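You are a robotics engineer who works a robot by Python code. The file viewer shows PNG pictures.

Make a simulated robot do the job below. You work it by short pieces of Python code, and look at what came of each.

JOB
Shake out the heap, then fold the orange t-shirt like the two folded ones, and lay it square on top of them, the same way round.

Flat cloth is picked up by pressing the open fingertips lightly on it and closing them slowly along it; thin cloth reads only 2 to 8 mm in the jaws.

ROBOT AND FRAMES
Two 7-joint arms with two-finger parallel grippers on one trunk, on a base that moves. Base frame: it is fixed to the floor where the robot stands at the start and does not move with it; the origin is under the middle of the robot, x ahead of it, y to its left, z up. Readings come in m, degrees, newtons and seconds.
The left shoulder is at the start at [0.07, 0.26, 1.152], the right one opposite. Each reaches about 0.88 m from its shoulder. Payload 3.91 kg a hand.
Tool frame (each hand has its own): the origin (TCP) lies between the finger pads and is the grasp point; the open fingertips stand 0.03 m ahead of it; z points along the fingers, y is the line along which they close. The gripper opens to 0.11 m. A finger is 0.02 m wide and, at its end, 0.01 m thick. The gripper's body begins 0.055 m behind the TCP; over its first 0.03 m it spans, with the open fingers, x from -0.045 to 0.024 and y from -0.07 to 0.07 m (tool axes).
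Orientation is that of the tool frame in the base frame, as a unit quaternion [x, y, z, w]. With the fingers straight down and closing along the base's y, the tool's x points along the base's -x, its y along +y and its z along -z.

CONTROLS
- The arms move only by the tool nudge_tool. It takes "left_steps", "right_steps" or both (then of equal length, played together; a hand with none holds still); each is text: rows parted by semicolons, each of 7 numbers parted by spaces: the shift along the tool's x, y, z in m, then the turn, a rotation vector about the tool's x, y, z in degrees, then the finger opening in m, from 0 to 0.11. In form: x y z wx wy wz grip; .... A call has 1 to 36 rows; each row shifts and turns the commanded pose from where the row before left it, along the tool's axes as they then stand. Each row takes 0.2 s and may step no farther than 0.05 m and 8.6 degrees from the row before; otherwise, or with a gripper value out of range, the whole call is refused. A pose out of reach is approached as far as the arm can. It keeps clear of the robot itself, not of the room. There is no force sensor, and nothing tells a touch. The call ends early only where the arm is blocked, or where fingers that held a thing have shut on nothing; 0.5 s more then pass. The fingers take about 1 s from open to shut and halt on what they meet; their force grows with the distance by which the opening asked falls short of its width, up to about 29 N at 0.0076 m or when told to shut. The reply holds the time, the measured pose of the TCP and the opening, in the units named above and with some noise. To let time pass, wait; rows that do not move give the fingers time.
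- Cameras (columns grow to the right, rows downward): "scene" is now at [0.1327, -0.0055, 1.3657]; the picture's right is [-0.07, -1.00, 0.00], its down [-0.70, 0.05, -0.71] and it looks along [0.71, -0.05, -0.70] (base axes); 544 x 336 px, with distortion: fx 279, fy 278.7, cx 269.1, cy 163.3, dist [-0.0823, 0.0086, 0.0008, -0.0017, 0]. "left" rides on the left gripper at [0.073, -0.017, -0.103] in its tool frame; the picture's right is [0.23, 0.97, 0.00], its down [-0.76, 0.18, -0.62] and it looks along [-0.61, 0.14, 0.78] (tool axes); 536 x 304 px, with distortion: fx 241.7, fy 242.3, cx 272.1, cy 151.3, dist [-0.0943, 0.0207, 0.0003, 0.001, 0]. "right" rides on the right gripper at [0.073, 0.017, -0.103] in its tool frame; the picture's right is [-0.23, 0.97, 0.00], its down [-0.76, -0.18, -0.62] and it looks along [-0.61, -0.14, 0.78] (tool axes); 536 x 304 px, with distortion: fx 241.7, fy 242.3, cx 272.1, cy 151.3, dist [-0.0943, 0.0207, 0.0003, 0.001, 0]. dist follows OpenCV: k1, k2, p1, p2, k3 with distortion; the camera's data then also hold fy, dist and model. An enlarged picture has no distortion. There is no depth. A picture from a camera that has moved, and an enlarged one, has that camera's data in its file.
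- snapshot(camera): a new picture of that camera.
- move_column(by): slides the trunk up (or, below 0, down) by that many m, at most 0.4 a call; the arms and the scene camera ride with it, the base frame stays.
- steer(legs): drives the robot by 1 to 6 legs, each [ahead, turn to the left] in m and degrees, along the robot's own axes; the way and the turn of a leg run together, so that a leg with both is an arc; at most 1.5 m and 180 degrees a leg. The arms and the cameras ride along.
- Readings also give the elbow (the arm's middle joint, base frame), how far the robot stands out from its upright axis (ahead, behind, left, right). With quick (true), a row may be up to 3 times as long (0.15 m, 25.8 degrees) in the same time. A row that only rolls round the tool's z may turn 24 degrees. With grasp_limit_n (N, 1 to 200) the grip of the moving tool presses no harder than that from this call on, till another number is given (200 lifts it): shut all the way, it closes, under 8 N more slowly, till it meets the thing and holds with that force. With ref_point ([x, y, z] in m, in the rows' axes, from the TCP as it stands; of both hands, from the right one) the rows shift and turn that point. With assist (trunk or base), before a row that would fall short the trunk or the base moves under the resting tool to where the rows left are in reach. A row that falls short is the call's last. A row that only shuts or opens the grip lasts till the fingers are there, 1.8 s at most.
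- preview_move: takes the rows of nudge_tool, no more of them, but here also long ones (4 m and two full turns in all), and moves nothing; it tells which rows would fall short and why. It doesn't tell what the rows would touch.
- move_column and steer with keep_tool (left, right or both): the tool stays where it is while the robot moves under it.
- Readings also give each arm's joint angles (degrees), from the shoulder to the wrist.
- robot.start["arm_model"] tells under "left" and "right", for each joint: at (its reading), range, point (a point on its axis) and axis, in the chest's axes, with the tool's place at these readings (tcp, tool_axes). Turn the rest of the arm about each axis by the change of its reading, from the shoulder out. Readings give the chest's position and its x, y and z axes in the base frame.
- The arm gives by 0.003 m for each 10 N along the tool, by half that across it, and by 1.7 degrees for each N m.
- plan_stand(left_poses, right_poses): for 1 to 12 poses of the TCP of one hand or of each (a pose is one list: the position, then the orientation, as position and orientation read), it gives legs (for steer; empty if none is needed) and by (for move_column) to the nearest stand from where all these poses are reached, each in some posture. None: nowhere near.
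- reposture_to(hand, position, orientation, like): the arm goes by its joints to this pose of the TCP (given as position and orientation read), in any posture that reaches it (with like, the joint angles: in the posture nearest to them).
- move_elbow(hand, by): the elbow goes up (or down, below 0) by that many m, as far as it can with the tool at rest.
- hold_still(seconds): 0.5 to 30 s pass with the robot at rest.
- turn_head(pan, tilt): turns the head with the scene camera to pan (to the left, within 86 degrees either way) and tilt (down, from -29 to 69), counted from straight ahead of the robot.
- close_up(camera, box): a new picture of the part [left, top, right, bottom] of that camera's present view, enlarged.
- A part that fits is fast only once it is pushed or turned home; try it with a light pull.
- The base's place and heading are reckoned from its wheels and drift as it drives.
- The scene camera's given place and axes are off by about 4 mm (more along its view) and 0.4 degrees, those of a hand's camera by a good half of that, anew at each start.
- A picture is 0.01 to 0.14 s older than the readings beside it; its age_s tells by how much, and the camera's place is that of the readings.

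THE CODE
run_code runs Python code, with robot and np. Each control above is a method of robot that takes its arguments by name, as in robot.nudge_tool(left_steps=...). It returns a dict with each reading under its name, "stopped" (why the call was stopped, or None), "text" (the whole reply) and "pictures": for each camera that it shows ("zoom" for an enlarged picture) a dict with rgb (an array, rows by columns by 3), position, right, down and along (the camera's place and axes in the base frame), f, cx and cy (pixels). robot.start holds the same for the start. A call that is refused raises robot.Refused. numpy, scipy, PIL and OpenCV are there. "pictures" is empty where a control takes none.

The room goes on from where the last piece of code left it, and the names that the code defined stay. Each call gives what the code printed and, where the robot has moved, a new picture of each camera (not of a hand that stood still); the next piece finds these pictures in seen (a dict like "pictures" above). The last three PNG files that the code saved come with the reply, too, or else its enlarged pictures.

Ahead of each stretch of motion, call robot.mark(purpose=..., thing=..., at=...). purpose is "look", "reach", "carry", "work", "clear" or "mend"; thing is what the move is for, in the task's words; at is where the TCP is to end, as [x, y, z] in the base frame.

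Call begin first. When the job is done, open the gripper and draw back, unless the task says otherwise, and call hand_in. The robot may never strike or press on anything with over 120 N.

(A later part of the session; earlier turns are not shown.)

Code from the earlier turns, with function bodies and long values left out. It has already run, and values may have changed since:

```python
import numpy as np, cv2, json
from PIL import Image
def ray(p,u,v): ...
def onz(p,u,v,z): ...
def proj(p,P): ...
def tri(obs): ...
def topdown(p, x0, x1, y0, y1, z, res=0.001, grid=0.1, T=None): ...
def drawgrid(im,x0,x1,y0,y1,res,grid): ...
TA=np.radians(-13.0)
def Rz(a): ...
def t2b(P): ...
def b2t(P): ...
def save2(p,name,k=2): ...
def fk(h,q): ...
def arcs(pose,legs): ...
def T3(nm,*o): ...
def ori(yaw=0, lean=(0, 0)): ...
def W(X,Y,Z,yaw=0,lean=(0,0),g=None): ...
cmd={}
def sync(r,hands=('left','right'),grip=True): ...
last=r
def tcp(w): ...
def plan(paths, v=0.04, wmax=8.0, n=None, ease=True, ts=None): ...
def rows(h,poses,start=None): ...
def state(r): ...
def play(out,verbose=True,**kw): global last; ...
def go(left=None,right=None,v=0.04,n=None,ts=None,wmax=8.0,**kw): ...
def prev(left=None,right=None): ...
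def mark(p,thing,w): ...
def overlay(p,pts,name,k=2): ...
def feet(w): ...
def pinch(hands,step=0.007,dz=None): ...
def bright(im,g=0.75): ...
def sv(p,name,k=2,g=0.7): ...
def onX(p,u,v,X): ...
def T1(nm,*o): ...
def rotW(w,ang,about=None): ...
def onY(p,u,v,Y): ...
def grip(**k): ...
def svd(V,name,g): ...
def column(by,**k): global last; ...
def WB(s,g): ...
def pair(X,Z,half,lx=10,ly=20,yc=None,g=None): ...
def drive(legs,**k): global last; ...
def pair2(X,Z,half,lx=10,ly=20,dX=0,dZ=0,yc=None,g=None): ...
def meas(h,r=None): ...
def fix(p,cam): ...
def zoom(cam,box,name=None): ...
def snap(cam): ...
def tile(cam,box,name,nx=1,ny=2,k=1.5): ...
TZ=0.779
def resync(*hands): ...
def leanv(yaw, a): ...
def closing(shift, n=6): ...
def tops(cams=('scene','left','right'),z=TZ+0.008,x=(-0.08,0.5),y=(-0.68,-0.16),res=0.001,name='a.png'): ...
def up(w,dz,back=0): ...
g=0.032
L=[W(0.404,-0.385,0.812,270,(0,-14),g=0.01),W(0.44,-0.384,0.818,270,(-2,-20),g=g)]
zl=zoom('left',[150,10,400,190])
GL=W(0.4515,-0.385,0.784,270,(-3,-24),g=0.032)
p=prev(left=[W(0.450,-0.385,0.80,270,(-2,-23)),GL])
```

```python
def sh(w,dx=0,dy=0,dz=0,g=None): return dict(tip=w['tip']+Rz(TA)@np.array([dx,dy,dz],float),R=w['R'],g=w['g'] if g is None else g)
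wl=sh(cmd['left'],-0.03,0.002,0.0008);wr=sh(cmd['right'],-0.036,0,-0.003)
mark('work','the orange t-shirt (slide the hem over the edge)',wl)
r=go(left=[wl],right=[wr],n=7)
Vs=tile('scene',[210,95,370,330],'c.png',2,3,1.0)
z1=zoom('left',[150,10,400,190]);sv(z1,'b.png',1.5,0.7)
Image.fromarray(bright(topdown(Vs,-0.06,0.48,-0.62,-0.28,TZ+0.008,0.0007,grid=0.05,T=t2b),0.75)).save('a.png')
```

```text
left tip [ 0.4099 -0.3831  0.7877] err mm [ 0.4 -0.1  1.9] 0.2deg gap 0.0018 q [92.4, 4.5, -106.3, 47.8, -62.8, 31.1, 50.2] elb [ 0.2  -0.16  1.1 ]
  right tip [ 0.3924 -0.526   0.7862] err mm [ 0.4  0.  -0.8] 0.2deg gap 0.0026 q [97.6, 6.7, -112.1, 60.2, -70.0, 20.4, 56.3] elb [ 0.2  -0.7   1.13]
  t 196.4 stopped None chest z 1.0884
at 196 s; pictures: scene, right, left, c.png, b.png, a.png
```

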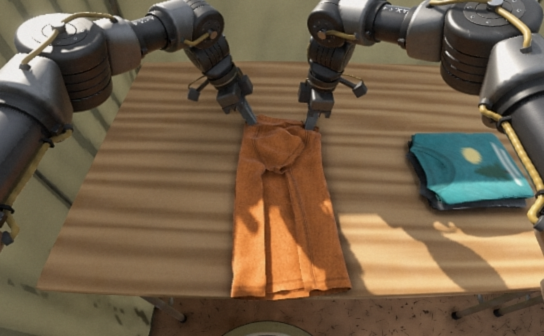

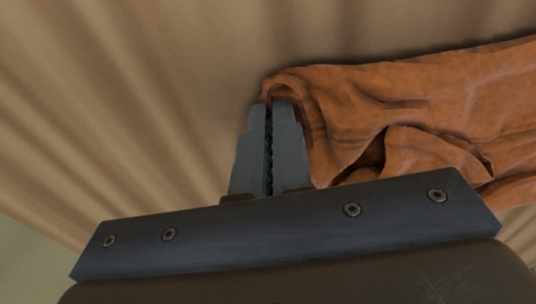

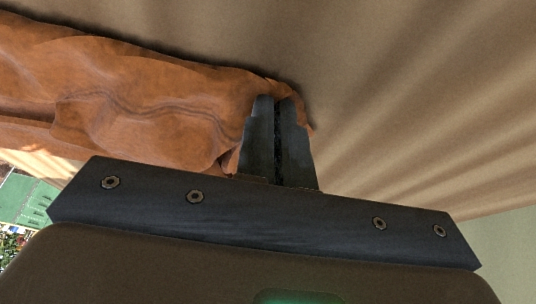

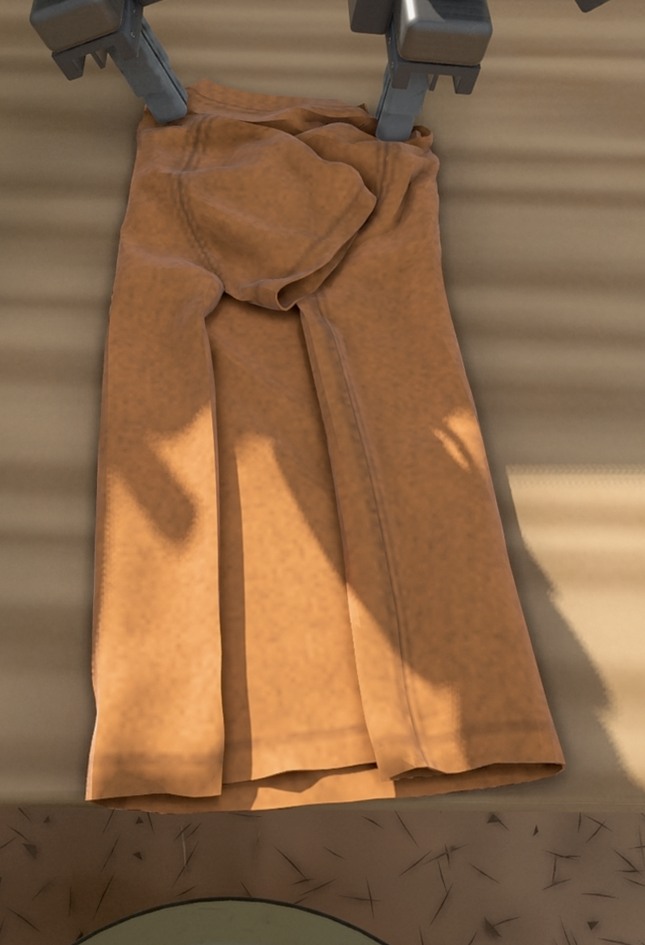

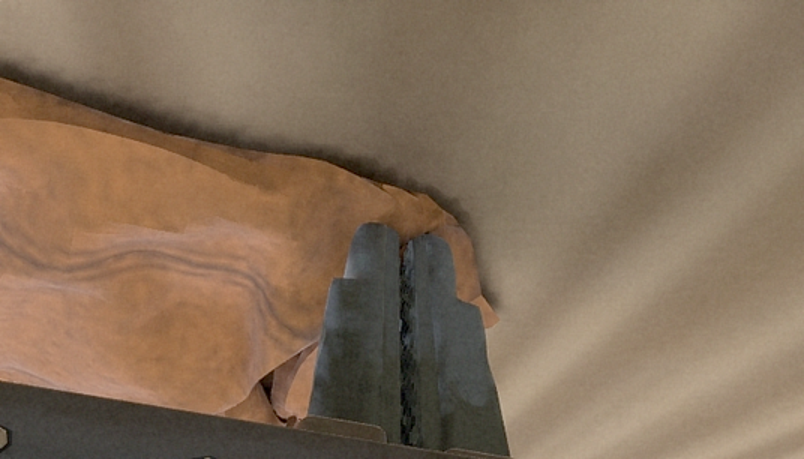

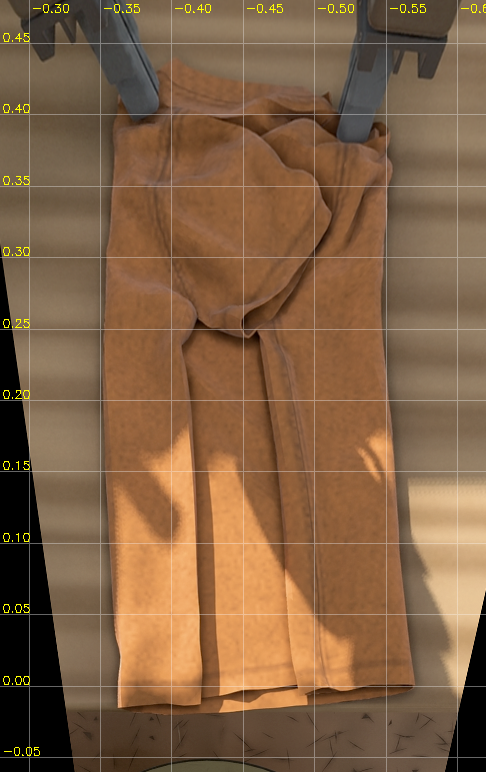

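```python
GL=W(0.425,-0.384,0.7825,270,(-9,-16),g=0.032)
L=[W(0.412,-0.383,0.795,270,(-3,-22),g=0.018),W(0.424,-0.384,0.808,270,(-7,-17),g=0.032),GL]
p=prev(left=L)
if 'every row' in p['text']:
    mark('mend','the orange t-shirt (regrip the left shoulder)',GL)
    r=go(left=L,ts=[2,2,3],n=8)
    z1=zoom('left',[150,10,400,190]);sv(z1,'a.png',2,0.7)
```

```text
every row is in reach
  left tip [ 0.4249 -0.3843  0.7865] err mm [-0.1 -0.3  4. ] 0.4deg gap 0.0314 q [93.4, -12.7, -144.3, 24.2, -48.6, 66.9, 60.6] elb [ 0.19 -0.26  1.08]
  right tip [ 0.3919 -0.5258  0.7864] err mm [-0.1  0.2 -0.6] 0.2deg gap 0.0026 q [97.6, 6.7, -112.1, 60.2, -70.0, 20.4, 56.3] elb [ 0.2  -0.7   1.13]
  t 198.5 stopped None chest z 1.088
at 198 s; pictures: scene, left, a.png
```

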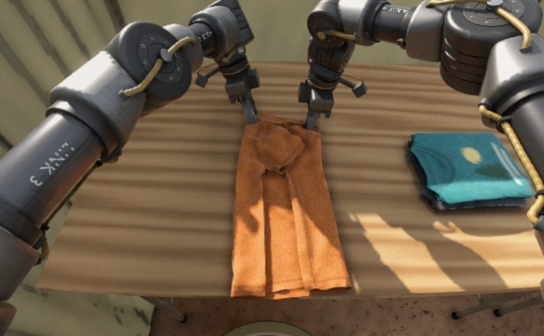

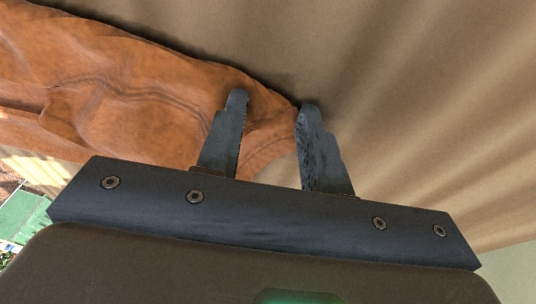

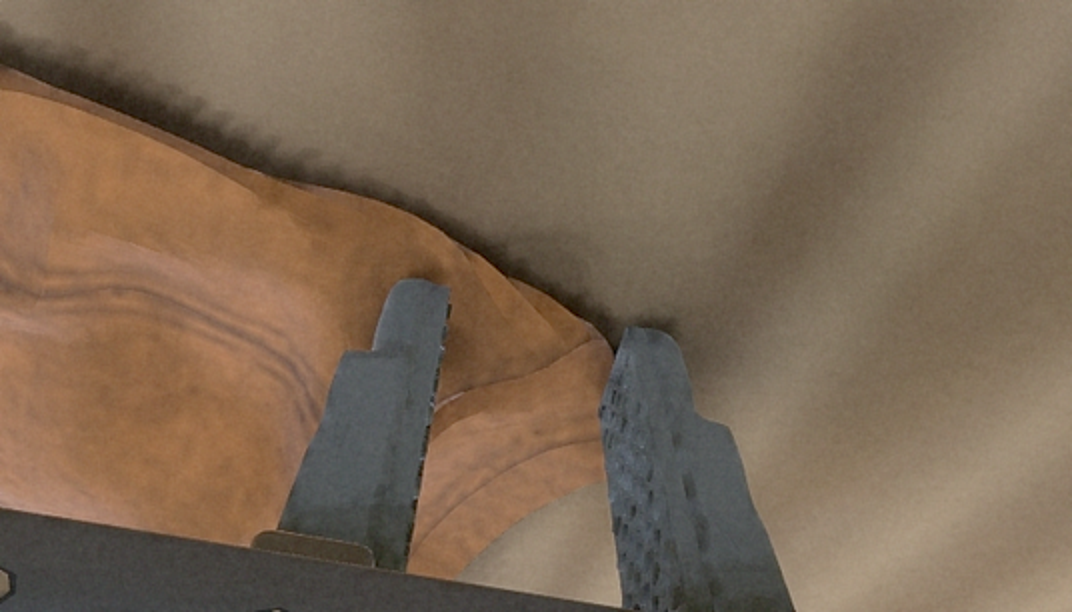

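```python
r=closing({'left':(-0.011,0,0.0025)})
z1=zoom('left',[150,10,400,190]);sv(z1,'a.png',2,0.7)
```

```text
left tip [ 0.4141 -0.3846  0.7862] err mm [ 0.1 -0.6  1.2] 0.3deg gap 0.006 q [95.9, -9.6, -137.5, 32.8, -51.7, 59.5, 59.9] elb [ 0.19 -0.24  1.1 ]
  right tip [ 0.3923 -0.5257  0.7859] err mm [ 0.3  0.3 -1.1] 0.2deg gap 0.0026 q [97.7, 6.7, -112.1, 60.2, -70.1, 20.5, 56.3] elb [ 0.2  -0.7   1.13]
  t 199.9 stopped None chest z 1.0874
at 200 s; pictures: scene, left, a.png
```

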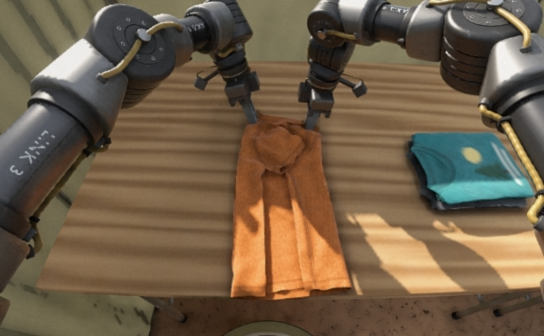

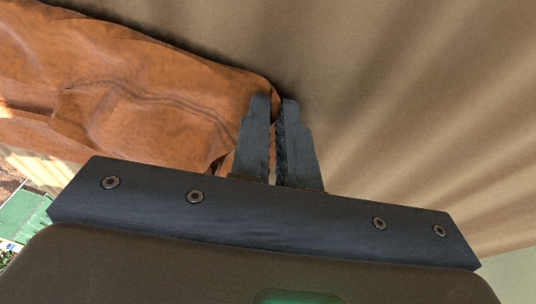

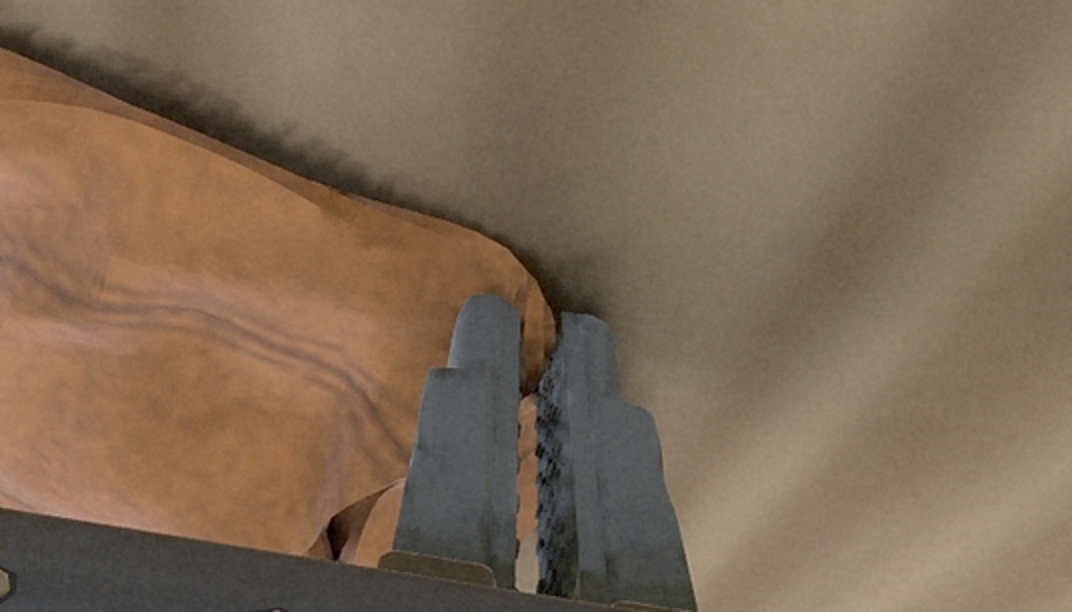

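```python
resync('left','right')
def two(X,Z,lx,dX=-0.006,yl=-0.383,yr=-0.53,ly=14): return W(X,yl,Z,270,(lx,-ly)),W(X+dX,yr,Z,-270,(lx,ly-2))
seq=[two(0.418,0.825,-3,-0.012,-0.384,-0.527),two(0.38,0.868,3,-0.008),two(0.30,0.888,10,-0.005),two(0.24,0.89,15,-0.003,-0.384,-0.532)]
p=prev(left=[a for a,b in seq],right=[b for a,b in seq])
if 'every row' in p['text']:
    mark('work','the orange t-shirt (fold it in half)',two(0.017,0.805,30)[0])
    r=go(left=[a for a,b in seq],right=[b for a,b in seq],v=0.024)
    Vs=tile('scene',[190,90,390,330],'c.png',2,3,1.0)
```

```text
every row is in reach
  left tip [ 0.2406 -0.3823  0.8896] err mm [ 0.6  1.7 -0.4] 0.7deg gap 0.0043 q [112.3, 16.6, -103.1, 118.9, -63.0, -1.8, 102.8] elb [ 0.17 -0.08  1.22]
  right tip [ 0.2373 -0.5319  0.889 ] err mm [ 0.3  0.1 -1. ] 0.2deg gap 0.0026 q [109.6, 26.9, -98.7, 125.2, -70.5, -2.2, 99.4] elb [ 0.16 -0.82  1.2 ]
  t 202.8 stopped None chest z 1.088
at 203 s; pictures: scene, right, left, c.png
```

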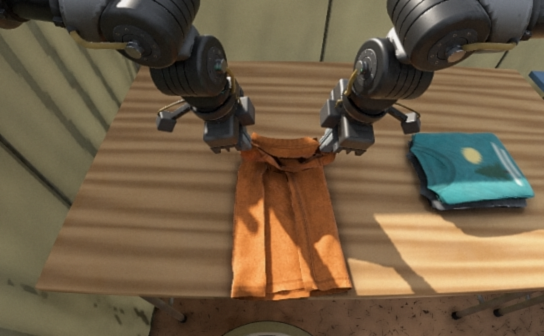

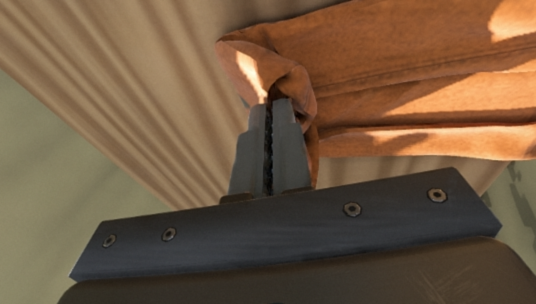

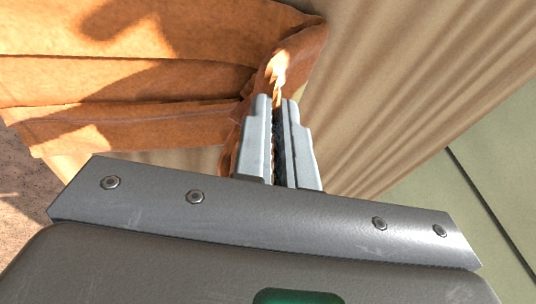

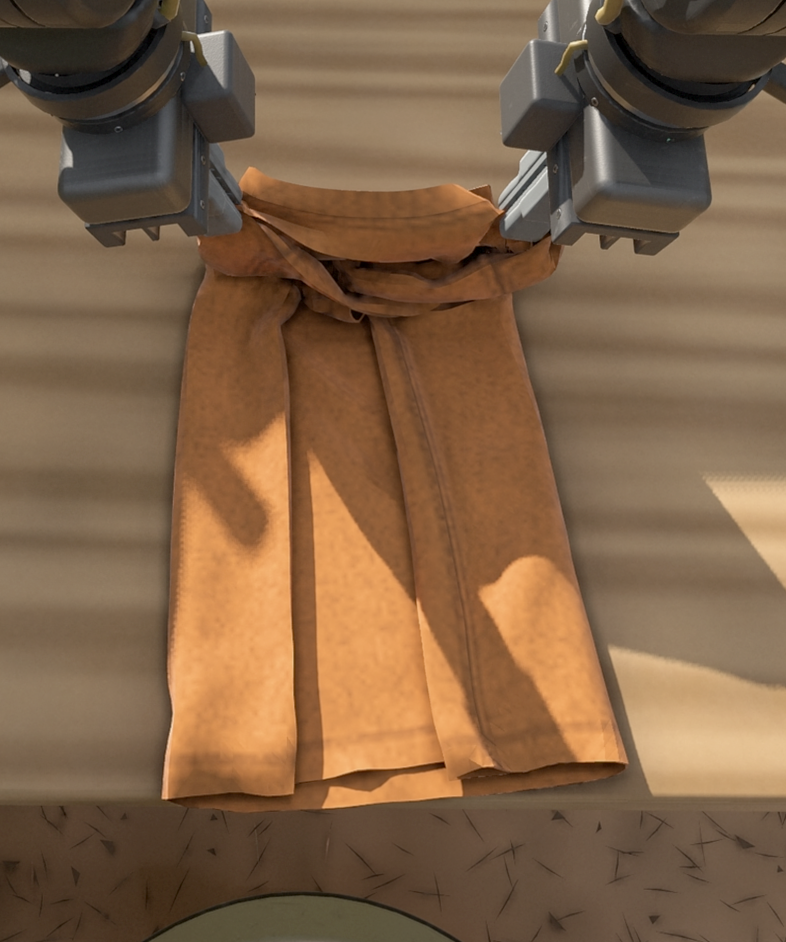

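```python
r=drive([[-0.17,0.0]])
Vs=tile('scene',[190,90,390,300],'c.png',2,3,1.0)
tops(x=(-0.08,0.32),y=(-0.66,-0.26),res=0.0008)
```

```text
left tip [ 0.0687 -0.3834  0.8888] err mm [0. 0. 0.] 0.0deg gap 0.0043 q [112.3, 16.6, -103.1, 118.9, -63.0, -1.8, 102.8] elb [-0.   -0.08  1.22]
  right tip [ 0.0658 -0.5329  0.8884] err mm [0. 0. 0.] 0.0deg gap 0.0026 q [109.6, 26.9, -98.7, 125.0, -70.5, -2.1, 99.2] elb [-0.01 -0.83  1.2 ]
  t 205.1 stopped None chest z 1.088
  robot (table frame) [-0.4189 -0.4236] 0.3000000000000007
at 205 s; pictures: scene, right, left, c.png, a.png
```

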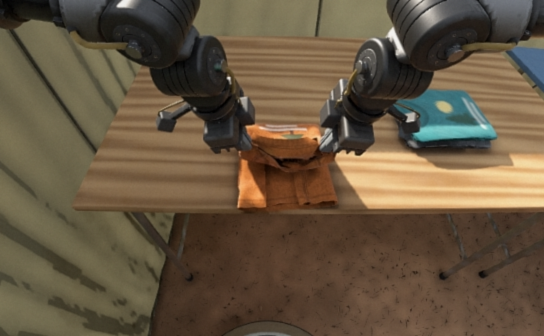

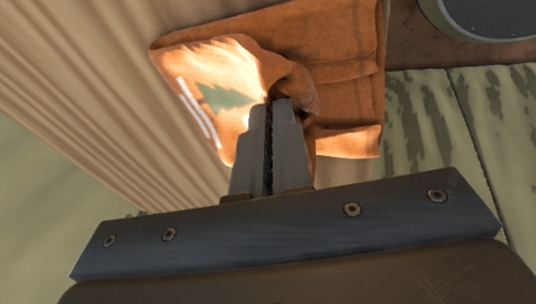

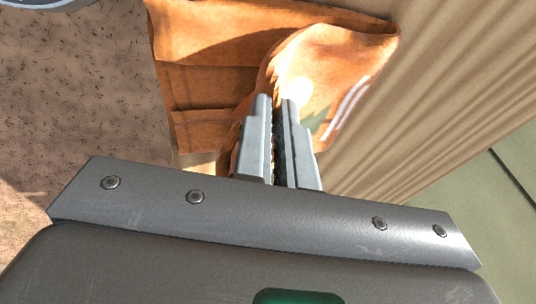

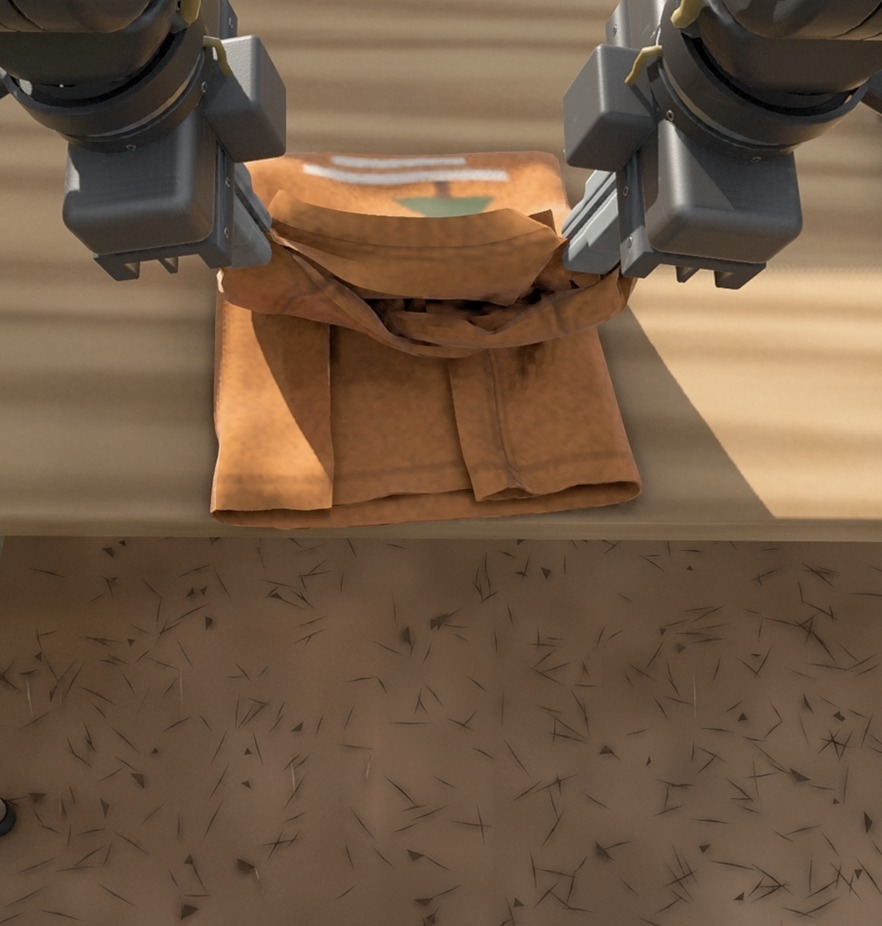

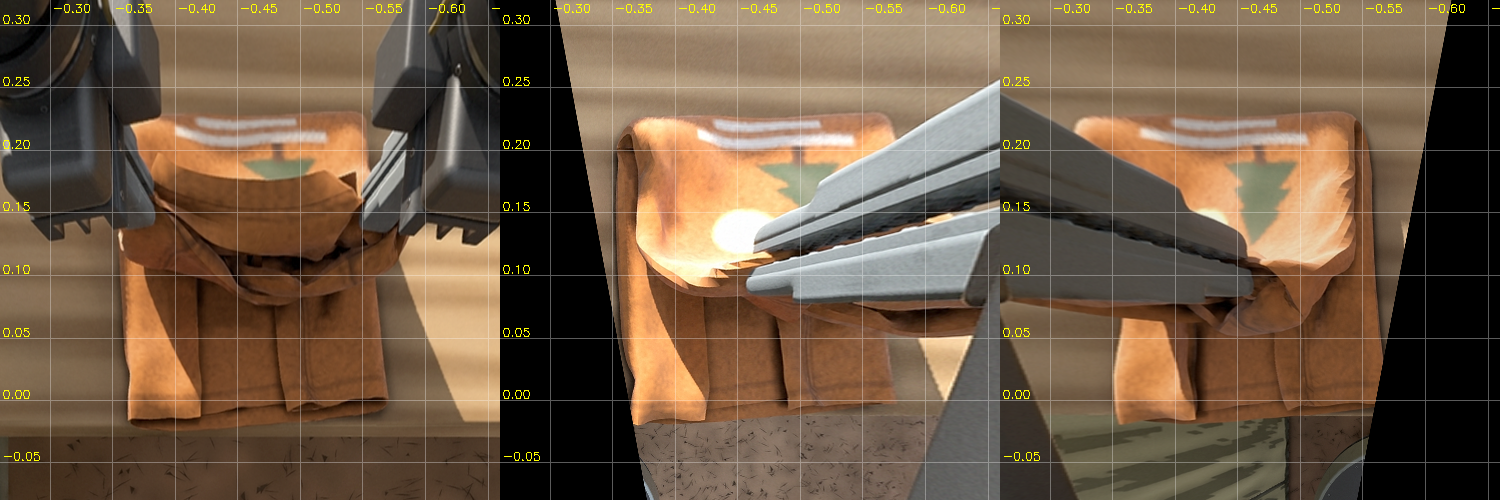

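```python
seq=[two(0.046,0.862,22,0.0,-0.385,-0.536),two(0.028,0.828,28,0.002,-0.387,-0.54),two(0.020,0.803,31,0.003,-0.388,-0.541)]
p=prev(left=[a for a,b in seq],right=[b for a,b in seq])
if 'every row' in p['text']:
    mark('work','the orange t-shirt (fold it in half)',seq[-1][0])
    r=go(left=[a for a,b in seq],right=[b for a,b in seq],v=0.018)
    Vs=tile('scene',[190,100,390,240],'c.png',2,2,1.1)
    tops(x=(-0.08,0.32),y=(-0.66,-0.26),res=0.0008,z=0.795)
```

```text
every row is in reach
  left tip [ 0.019  -0.3889  0.8038] err mm [-1.  -0.9  0.8] 0.2deg gap 0.0042 q [107.5, -0.2, -118.0, 135.4, -68.2, -38.9, 133.0] elb [ 0.02 -0.19  1.19]
  right tip [ 0.0222 -0.5406  0.8035] err mm [-0.8  0.4  0.5] 0.2deg gap 0.0026 q [107.1, 12.9, -121.2, 142.9, -68.7, -42.4, 126.9] elb [ 0.02 -0.74  1.18]
  t 207.4 stopped None chest z 1.0886
at 207 s; pictures: scene, right, left, c.png, a.png
```

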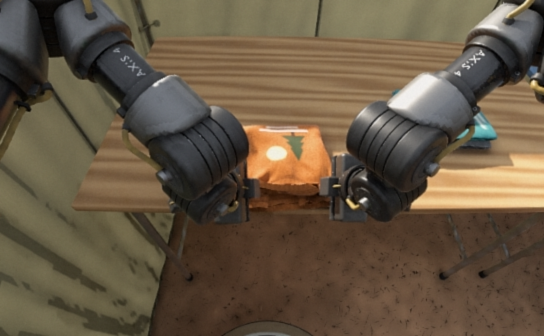

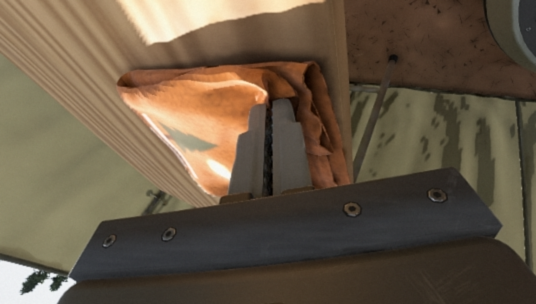

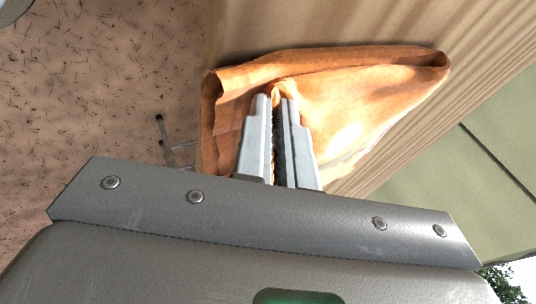

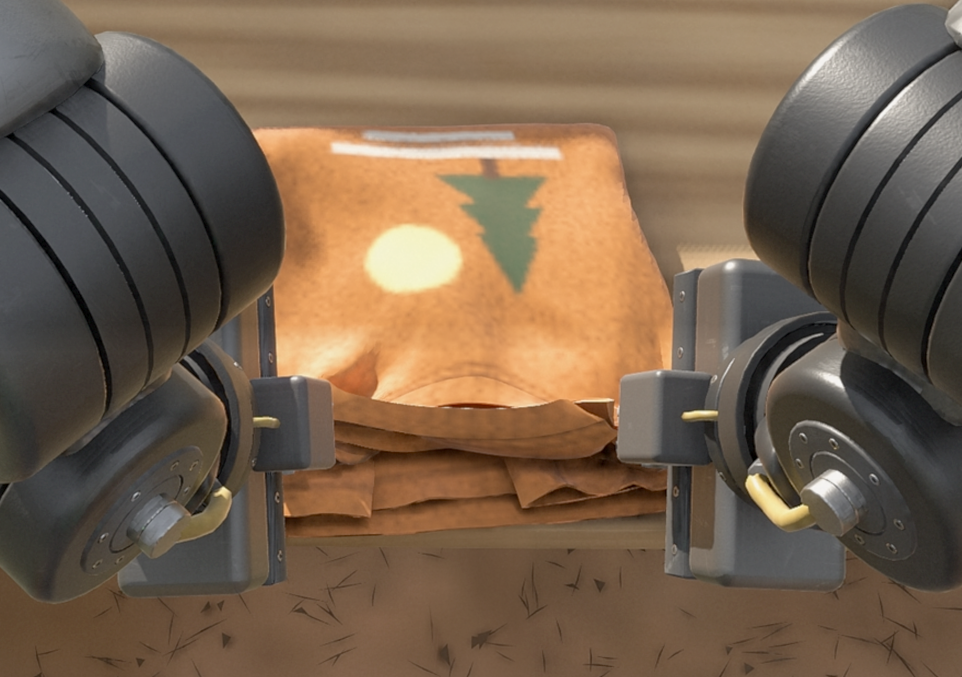

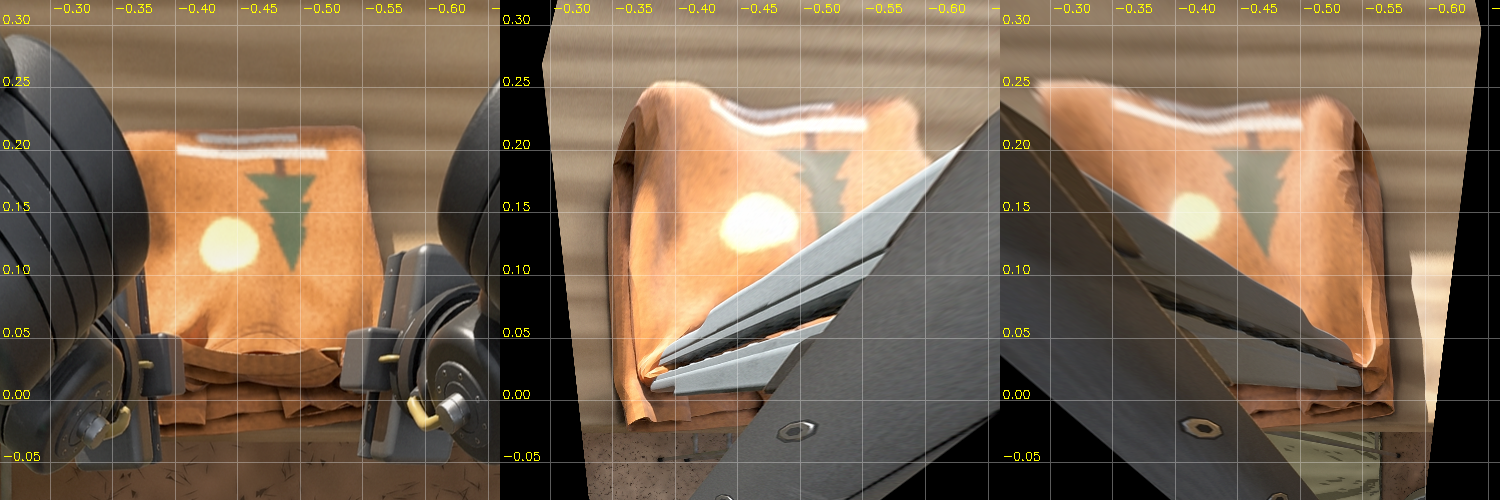

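```python
seq=[two(0.019,0.803,31,0.003,-0.383,-0.545)]
seq2=[two(0.017,0.809,29,0.003,-0.383,-0.545),two(0.002,0.812,20,0.003,-0.383,-0.545),two(-0.012,0.83,12,0.003,-0.38,-0.548),two(-0.005,0.875,8,0.0,-0.365,-0.563)]
for a,b in seq2: a['g']=b['g']=0.03
p=prev(left=[a for a,b in seq+seq2],right=[b for a,b in seq+seq2])
if 'every row' in p['text']:
    mark('clear','the orange t-shirt',seq2[-1][0])
    r=go(left=[a for a,b in seq+seq2],right=[b for a,b in seq+seq2],ts=[1,3,2.5,2,2],n=12)
    Vs=tile('scene',[200,100,380,240],'c.png',2,2,1.1)
    tops(x=(-0.08,0.32),y=(-0.66,-0.26),res=0.0008,z=0.798)
```

```text
every row is in reach
  left tip [-0.0067 -0.366   0.8758] err mm [-1.7 -1.   0.8] 0.1deg gap 0.0299 q [115.2, 17.7, -106.0, 131.1, -58.3, -0.2, 113.3] elb [-0.01 -0.08  1.24]
  right tip [-0.0058 -0.5628  0.8761] err mm [-0.8  0.2  1.1] 0.2deg gap 0.0302 q [118.0, 29.9, -110.5, 136.9, -59.1, 1.2, 106.5] elb [-0.04 -0.85  1.24]
  t 210.3 stopped None chest z 1.0888
at 210 s; pictures: scene, right, left, c.png, a.png
```

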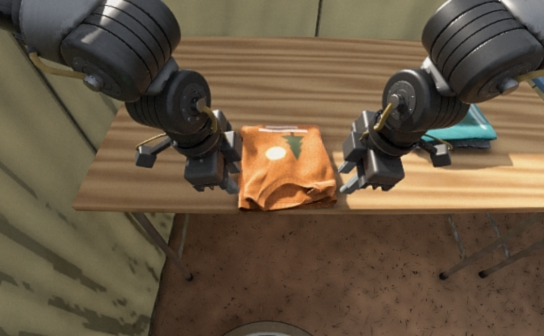

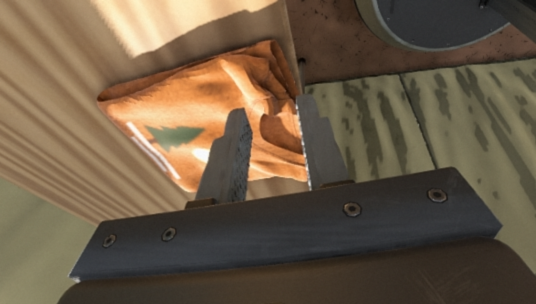

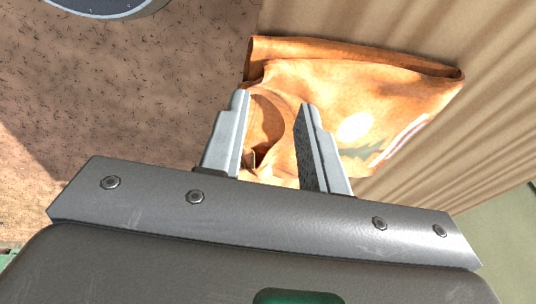

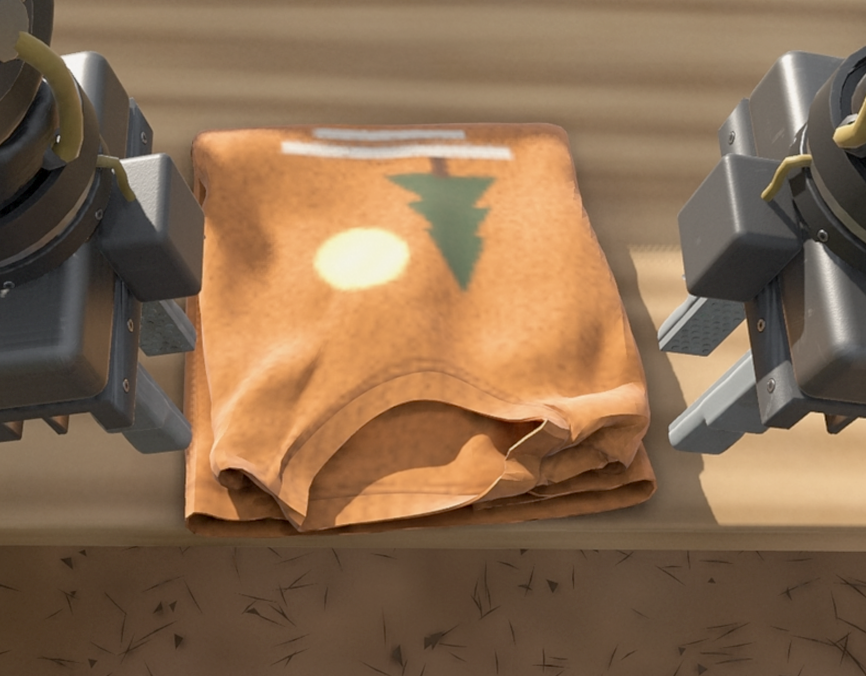

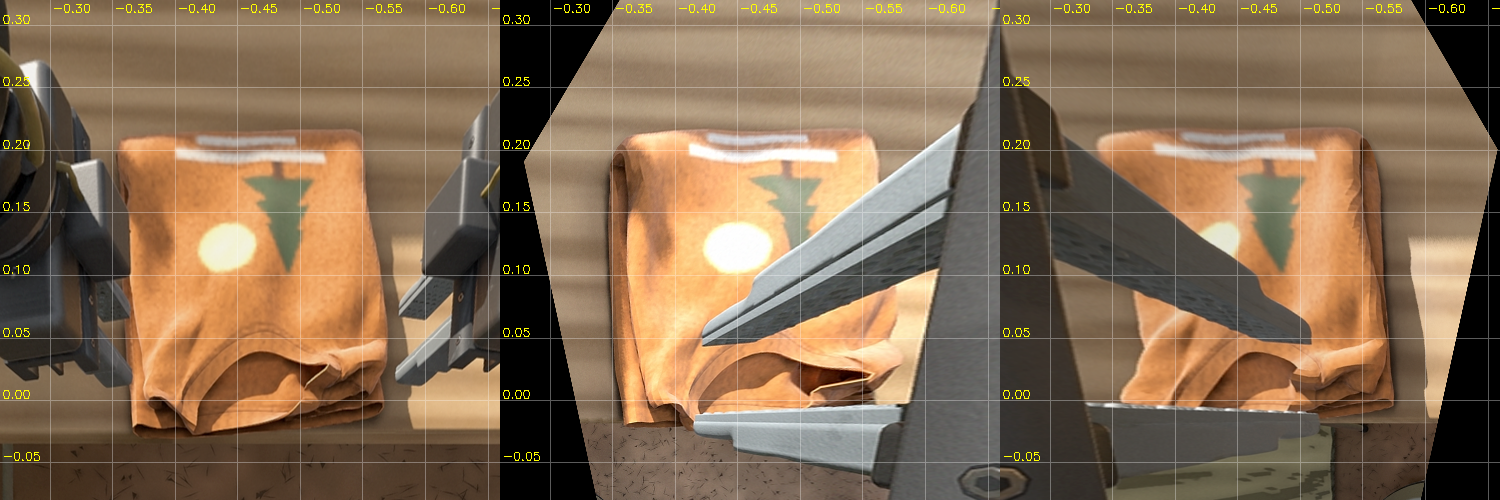

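```python
zz=zoom('scene',[275,165,345,218]);sv(zz,'a.png',2,0.9)
zr=zoom('right',[195,30,320,140]);sv(zr,'b.png',2,1.2)
zl=zoom('left',[225,110,320,195]);sv(zl,'c.png',2,1.2)
```

```text
at 210 s; pictures: a.png, b.png, c.png
```

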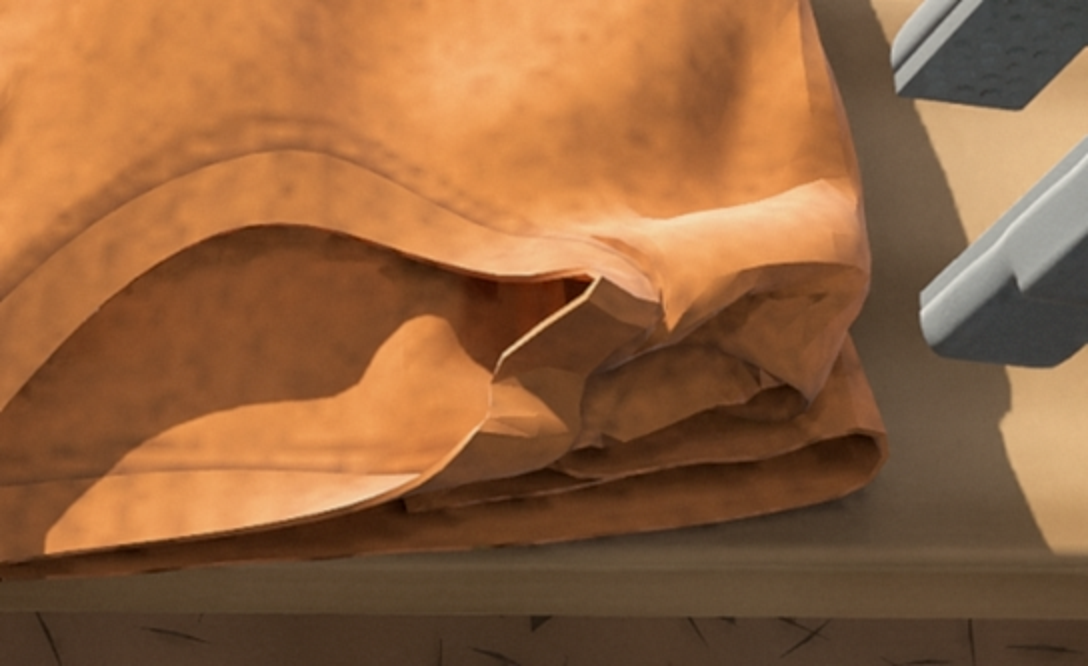

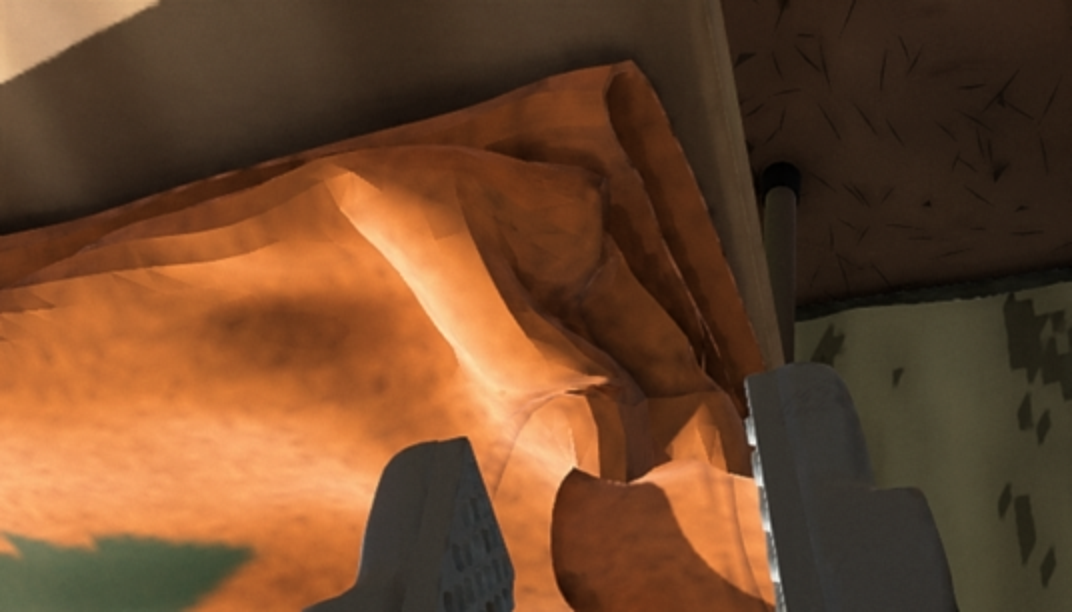

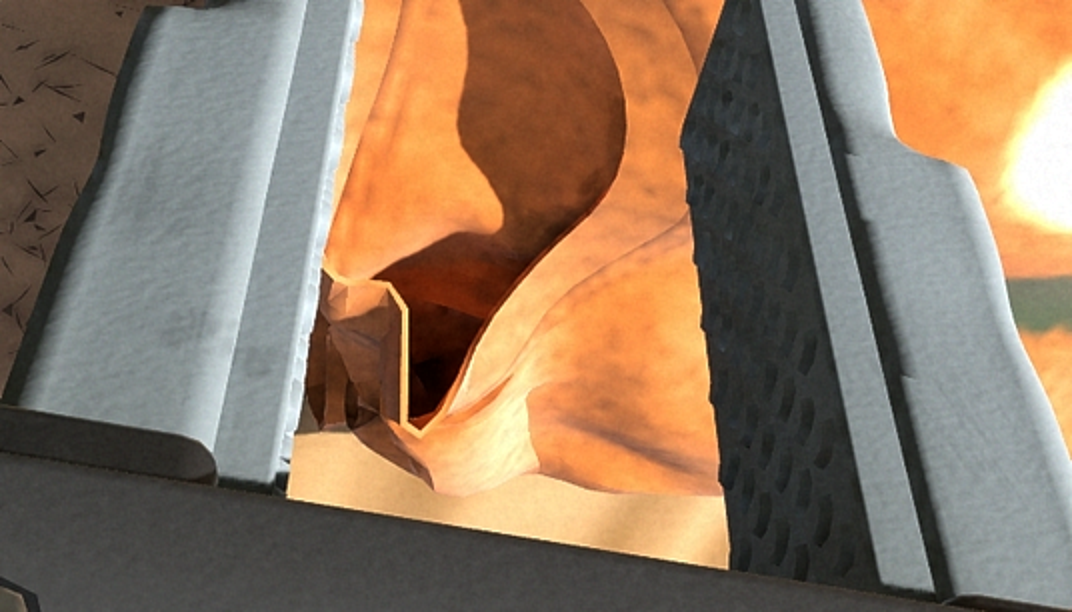

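```python
T3('neckR',(zz,600,277),(zr,572,468),(zl,420,432))
T3('hemR',(zz,887,432),(zr,630,62))
T3('topR corner',(zz,808,410),(zr,603,180))
T3('topR ridge',(zz,822,180),(zr,335,167))
zl2=zoom('left',[225,20,480,130]);sv(zl2,'a.png',2,1.2)
zz2=zoom('scene',[228,150,298,218]);sv(zz2,'b.png',2,0.9)
zr2=zoom('right',[85,25,310,130]);sv(zr2,'c.png',2,1.1)
```

```text
neckR [ 0.0148 -0.5192  0.8221] [0.0015, 0.0027, 0.0014]
hemR [-0.0005 -0.5698  0.7924] [0.0025, 0.0025]
topR corner [ 0.0048 -0.5554  0.7958] [0.0005, 0.0005]
topR ridge [ 0.0497 -0.5644  0.7947] [0.0013, 0.0013]
at 210 s; pictures: a.png, b.png, c.png
```

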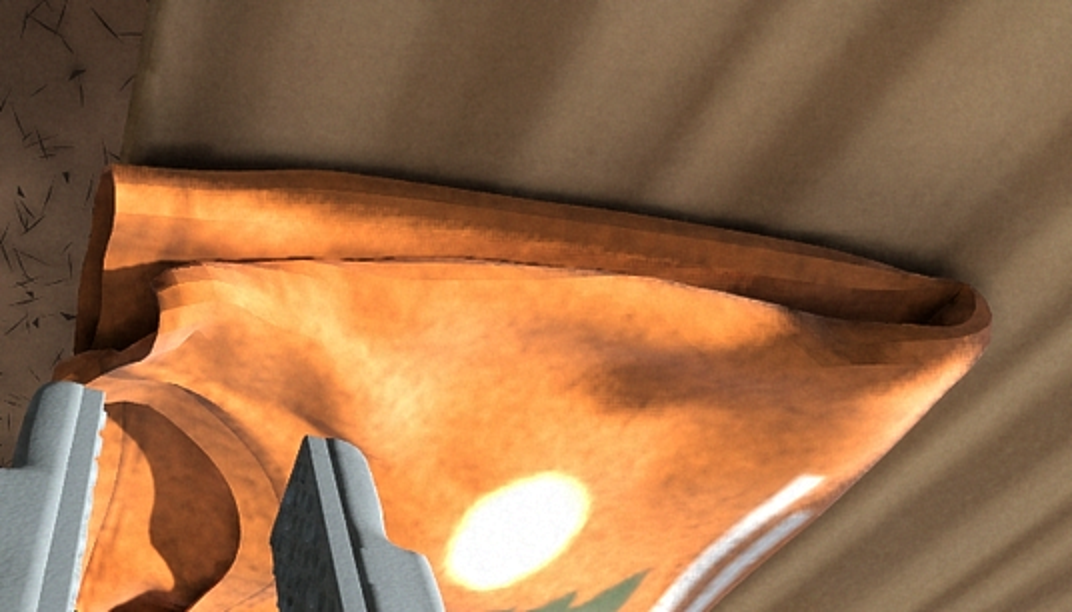

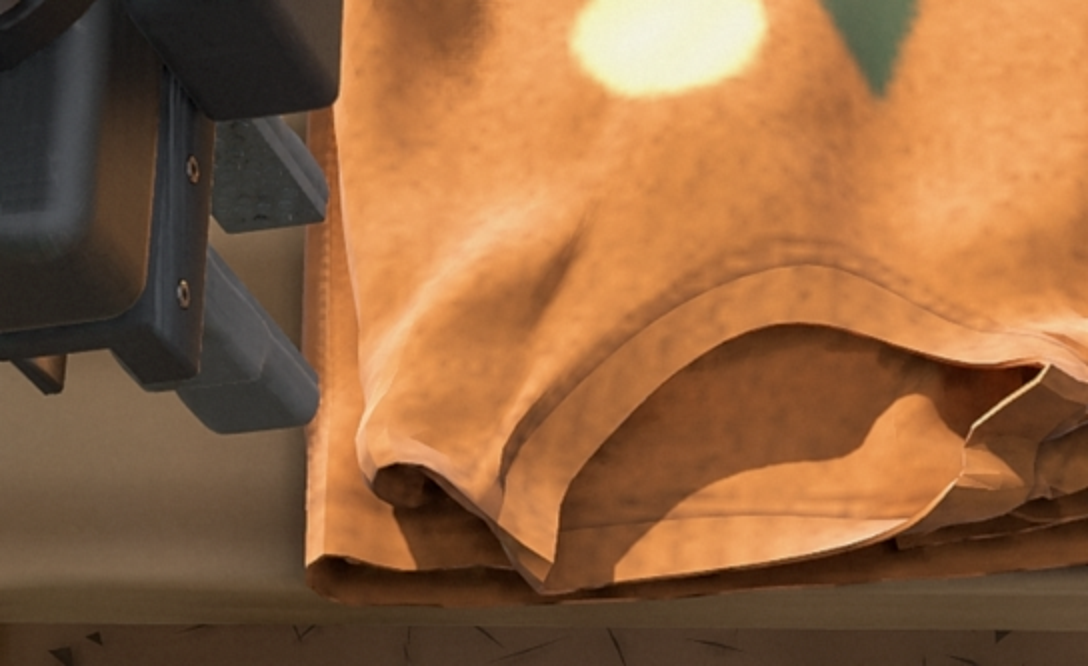

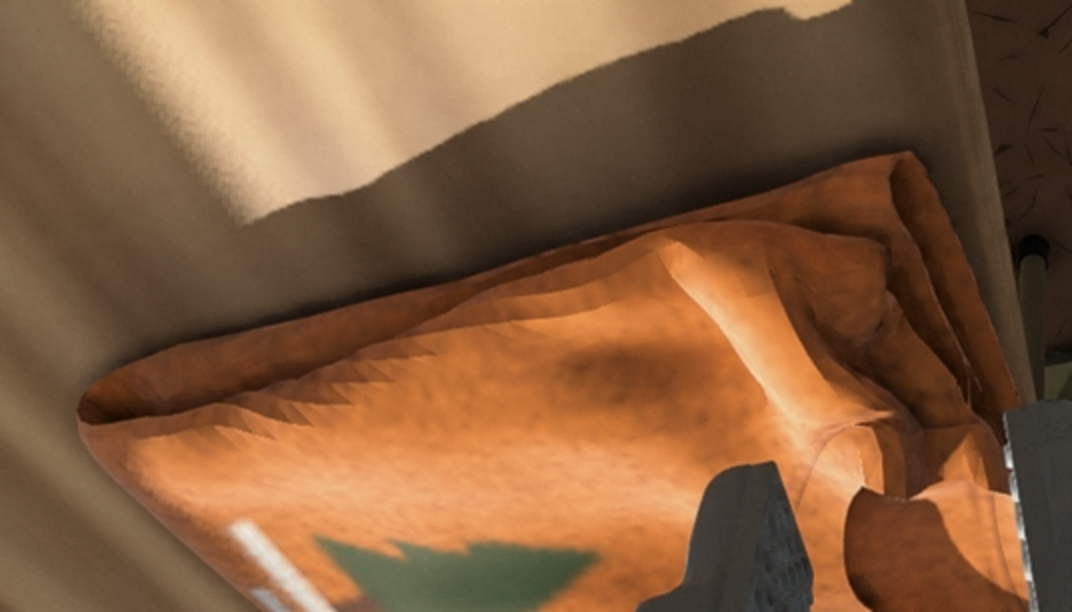

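```python
import inspect
ps=snap('scene'); sv(ps,'s.png',2)
pl=snap('left'); sv(pl,'l.png',2)
pr=snap('right'); sv(pr,'r.png',2)
```

```text
at 210 s; pictures: s.png, l.png, r.png
```

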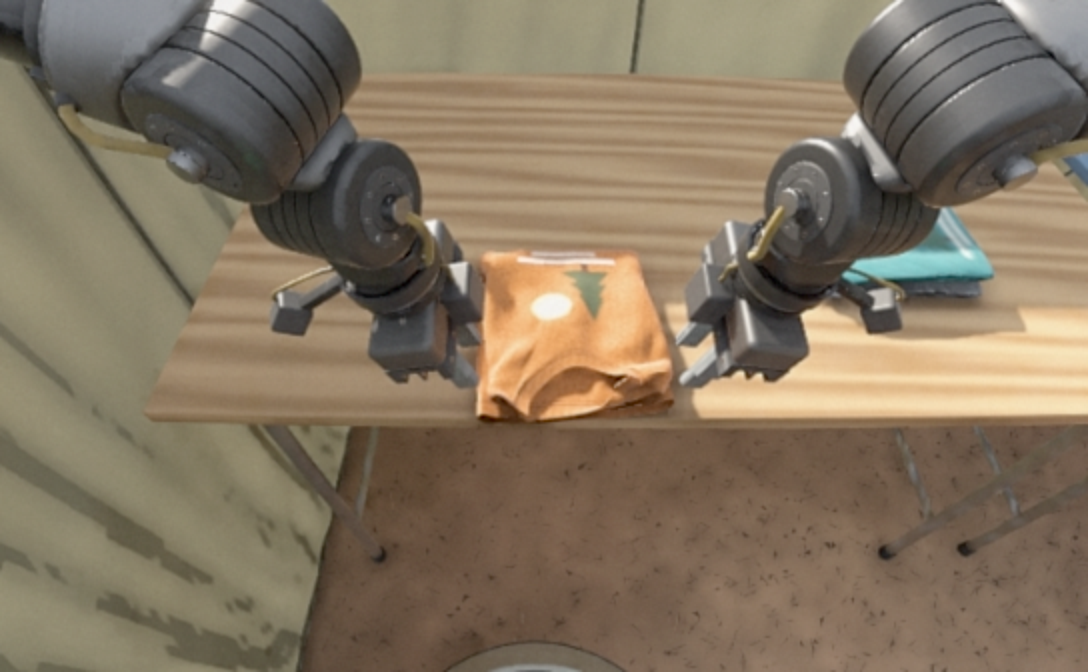

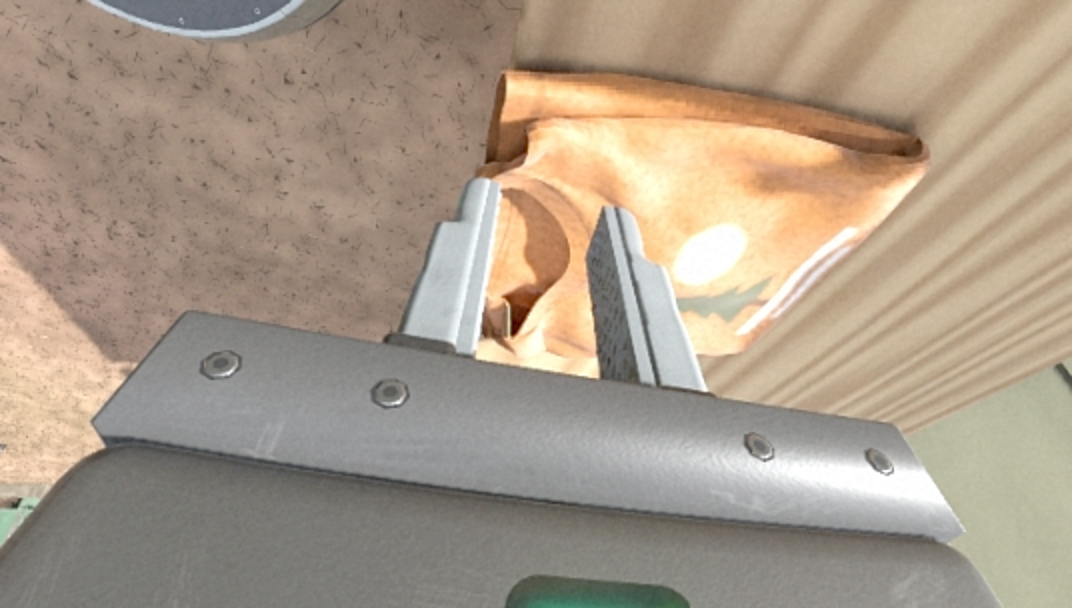

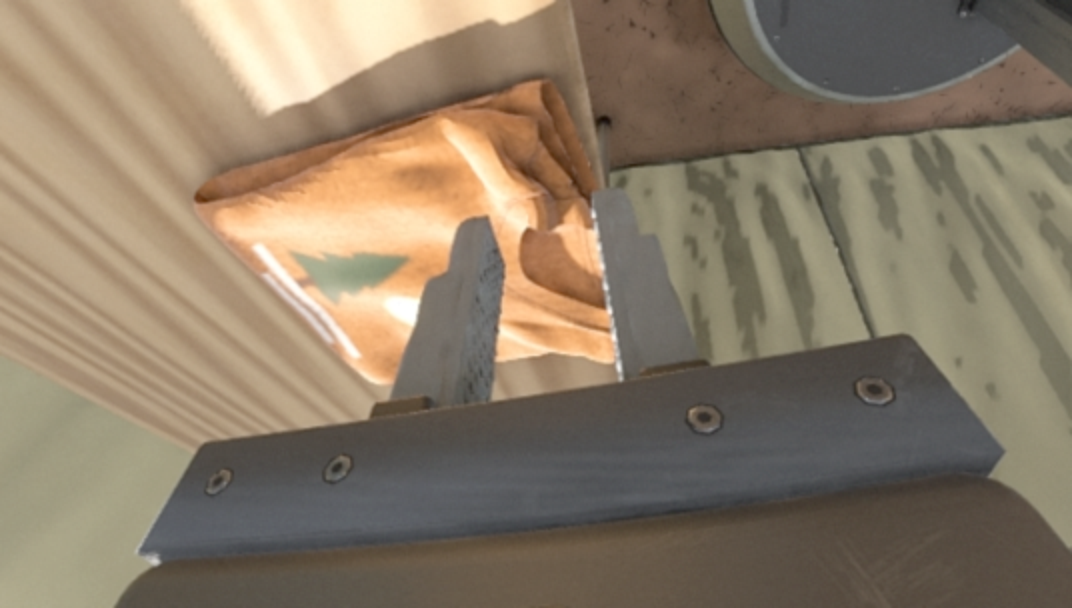

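```python
z1=zoom('scene',[225,115,355,225]); svd(z1,'a.png',0.8)
z2=tile('left',[225,15,480,200],None,2,2,1.0); svd(z2,'b.png',1.1)
z3=tile('right',[85,25,320,200],None,2,2,1.0); svd(z3,'c.png',0.9)
print(z1['rgb'].shape,z2['rgb'].shape)
print(last['text'])
```

```text
(333, 544, 3) (586, 805, 3)
clock: 210.3
left_position: [0.4897, -0.1511, 0.9046]
left_orientation: [0.775, 0.616, -0.052, 0.131]
left_finger_gap: 0.0299
left_joint angles: [115.2, 17.7, -106.0, 131.1, -58.3, -0.2, 113.3]
left_elbow: [0.552, 0.125, 1.238]
right_position: [0.4432, -0.3562, 0.9051]
right_orientation: [-0.616, 0.777, 0.01, 0.126]
right_finger_gap: 0.0302
right_joint angles: [118.0, 29.9, -110.5, 136.9, -59.1, 1.2, 106.5]
right_elbow: [0.352, -0.619, 1.24]
left joints allow a turn about the tool's z of: [280.0, -50.0]
right joints allow a turn about the tool's z of: [60.0, -270.0]
trunk travel left (down, up): [-0.598, 0.342]
robot x, y, heading: [0.0776, -0.1225, -12.7]
stands out: [0.48, 0.28, 0.42, 0.5]
chest position: [0.0773, -0.1233, 1.0888]
chest axes: [[0.9756, -0.2198, -0.0001], [0.2198, 0.9756, 0.0004], [0.0, -0.0004, 1.0]]
head pan, tilt: [0.1, 52.0]
at 210 s; pictures: a.png, b.png, c.png
```

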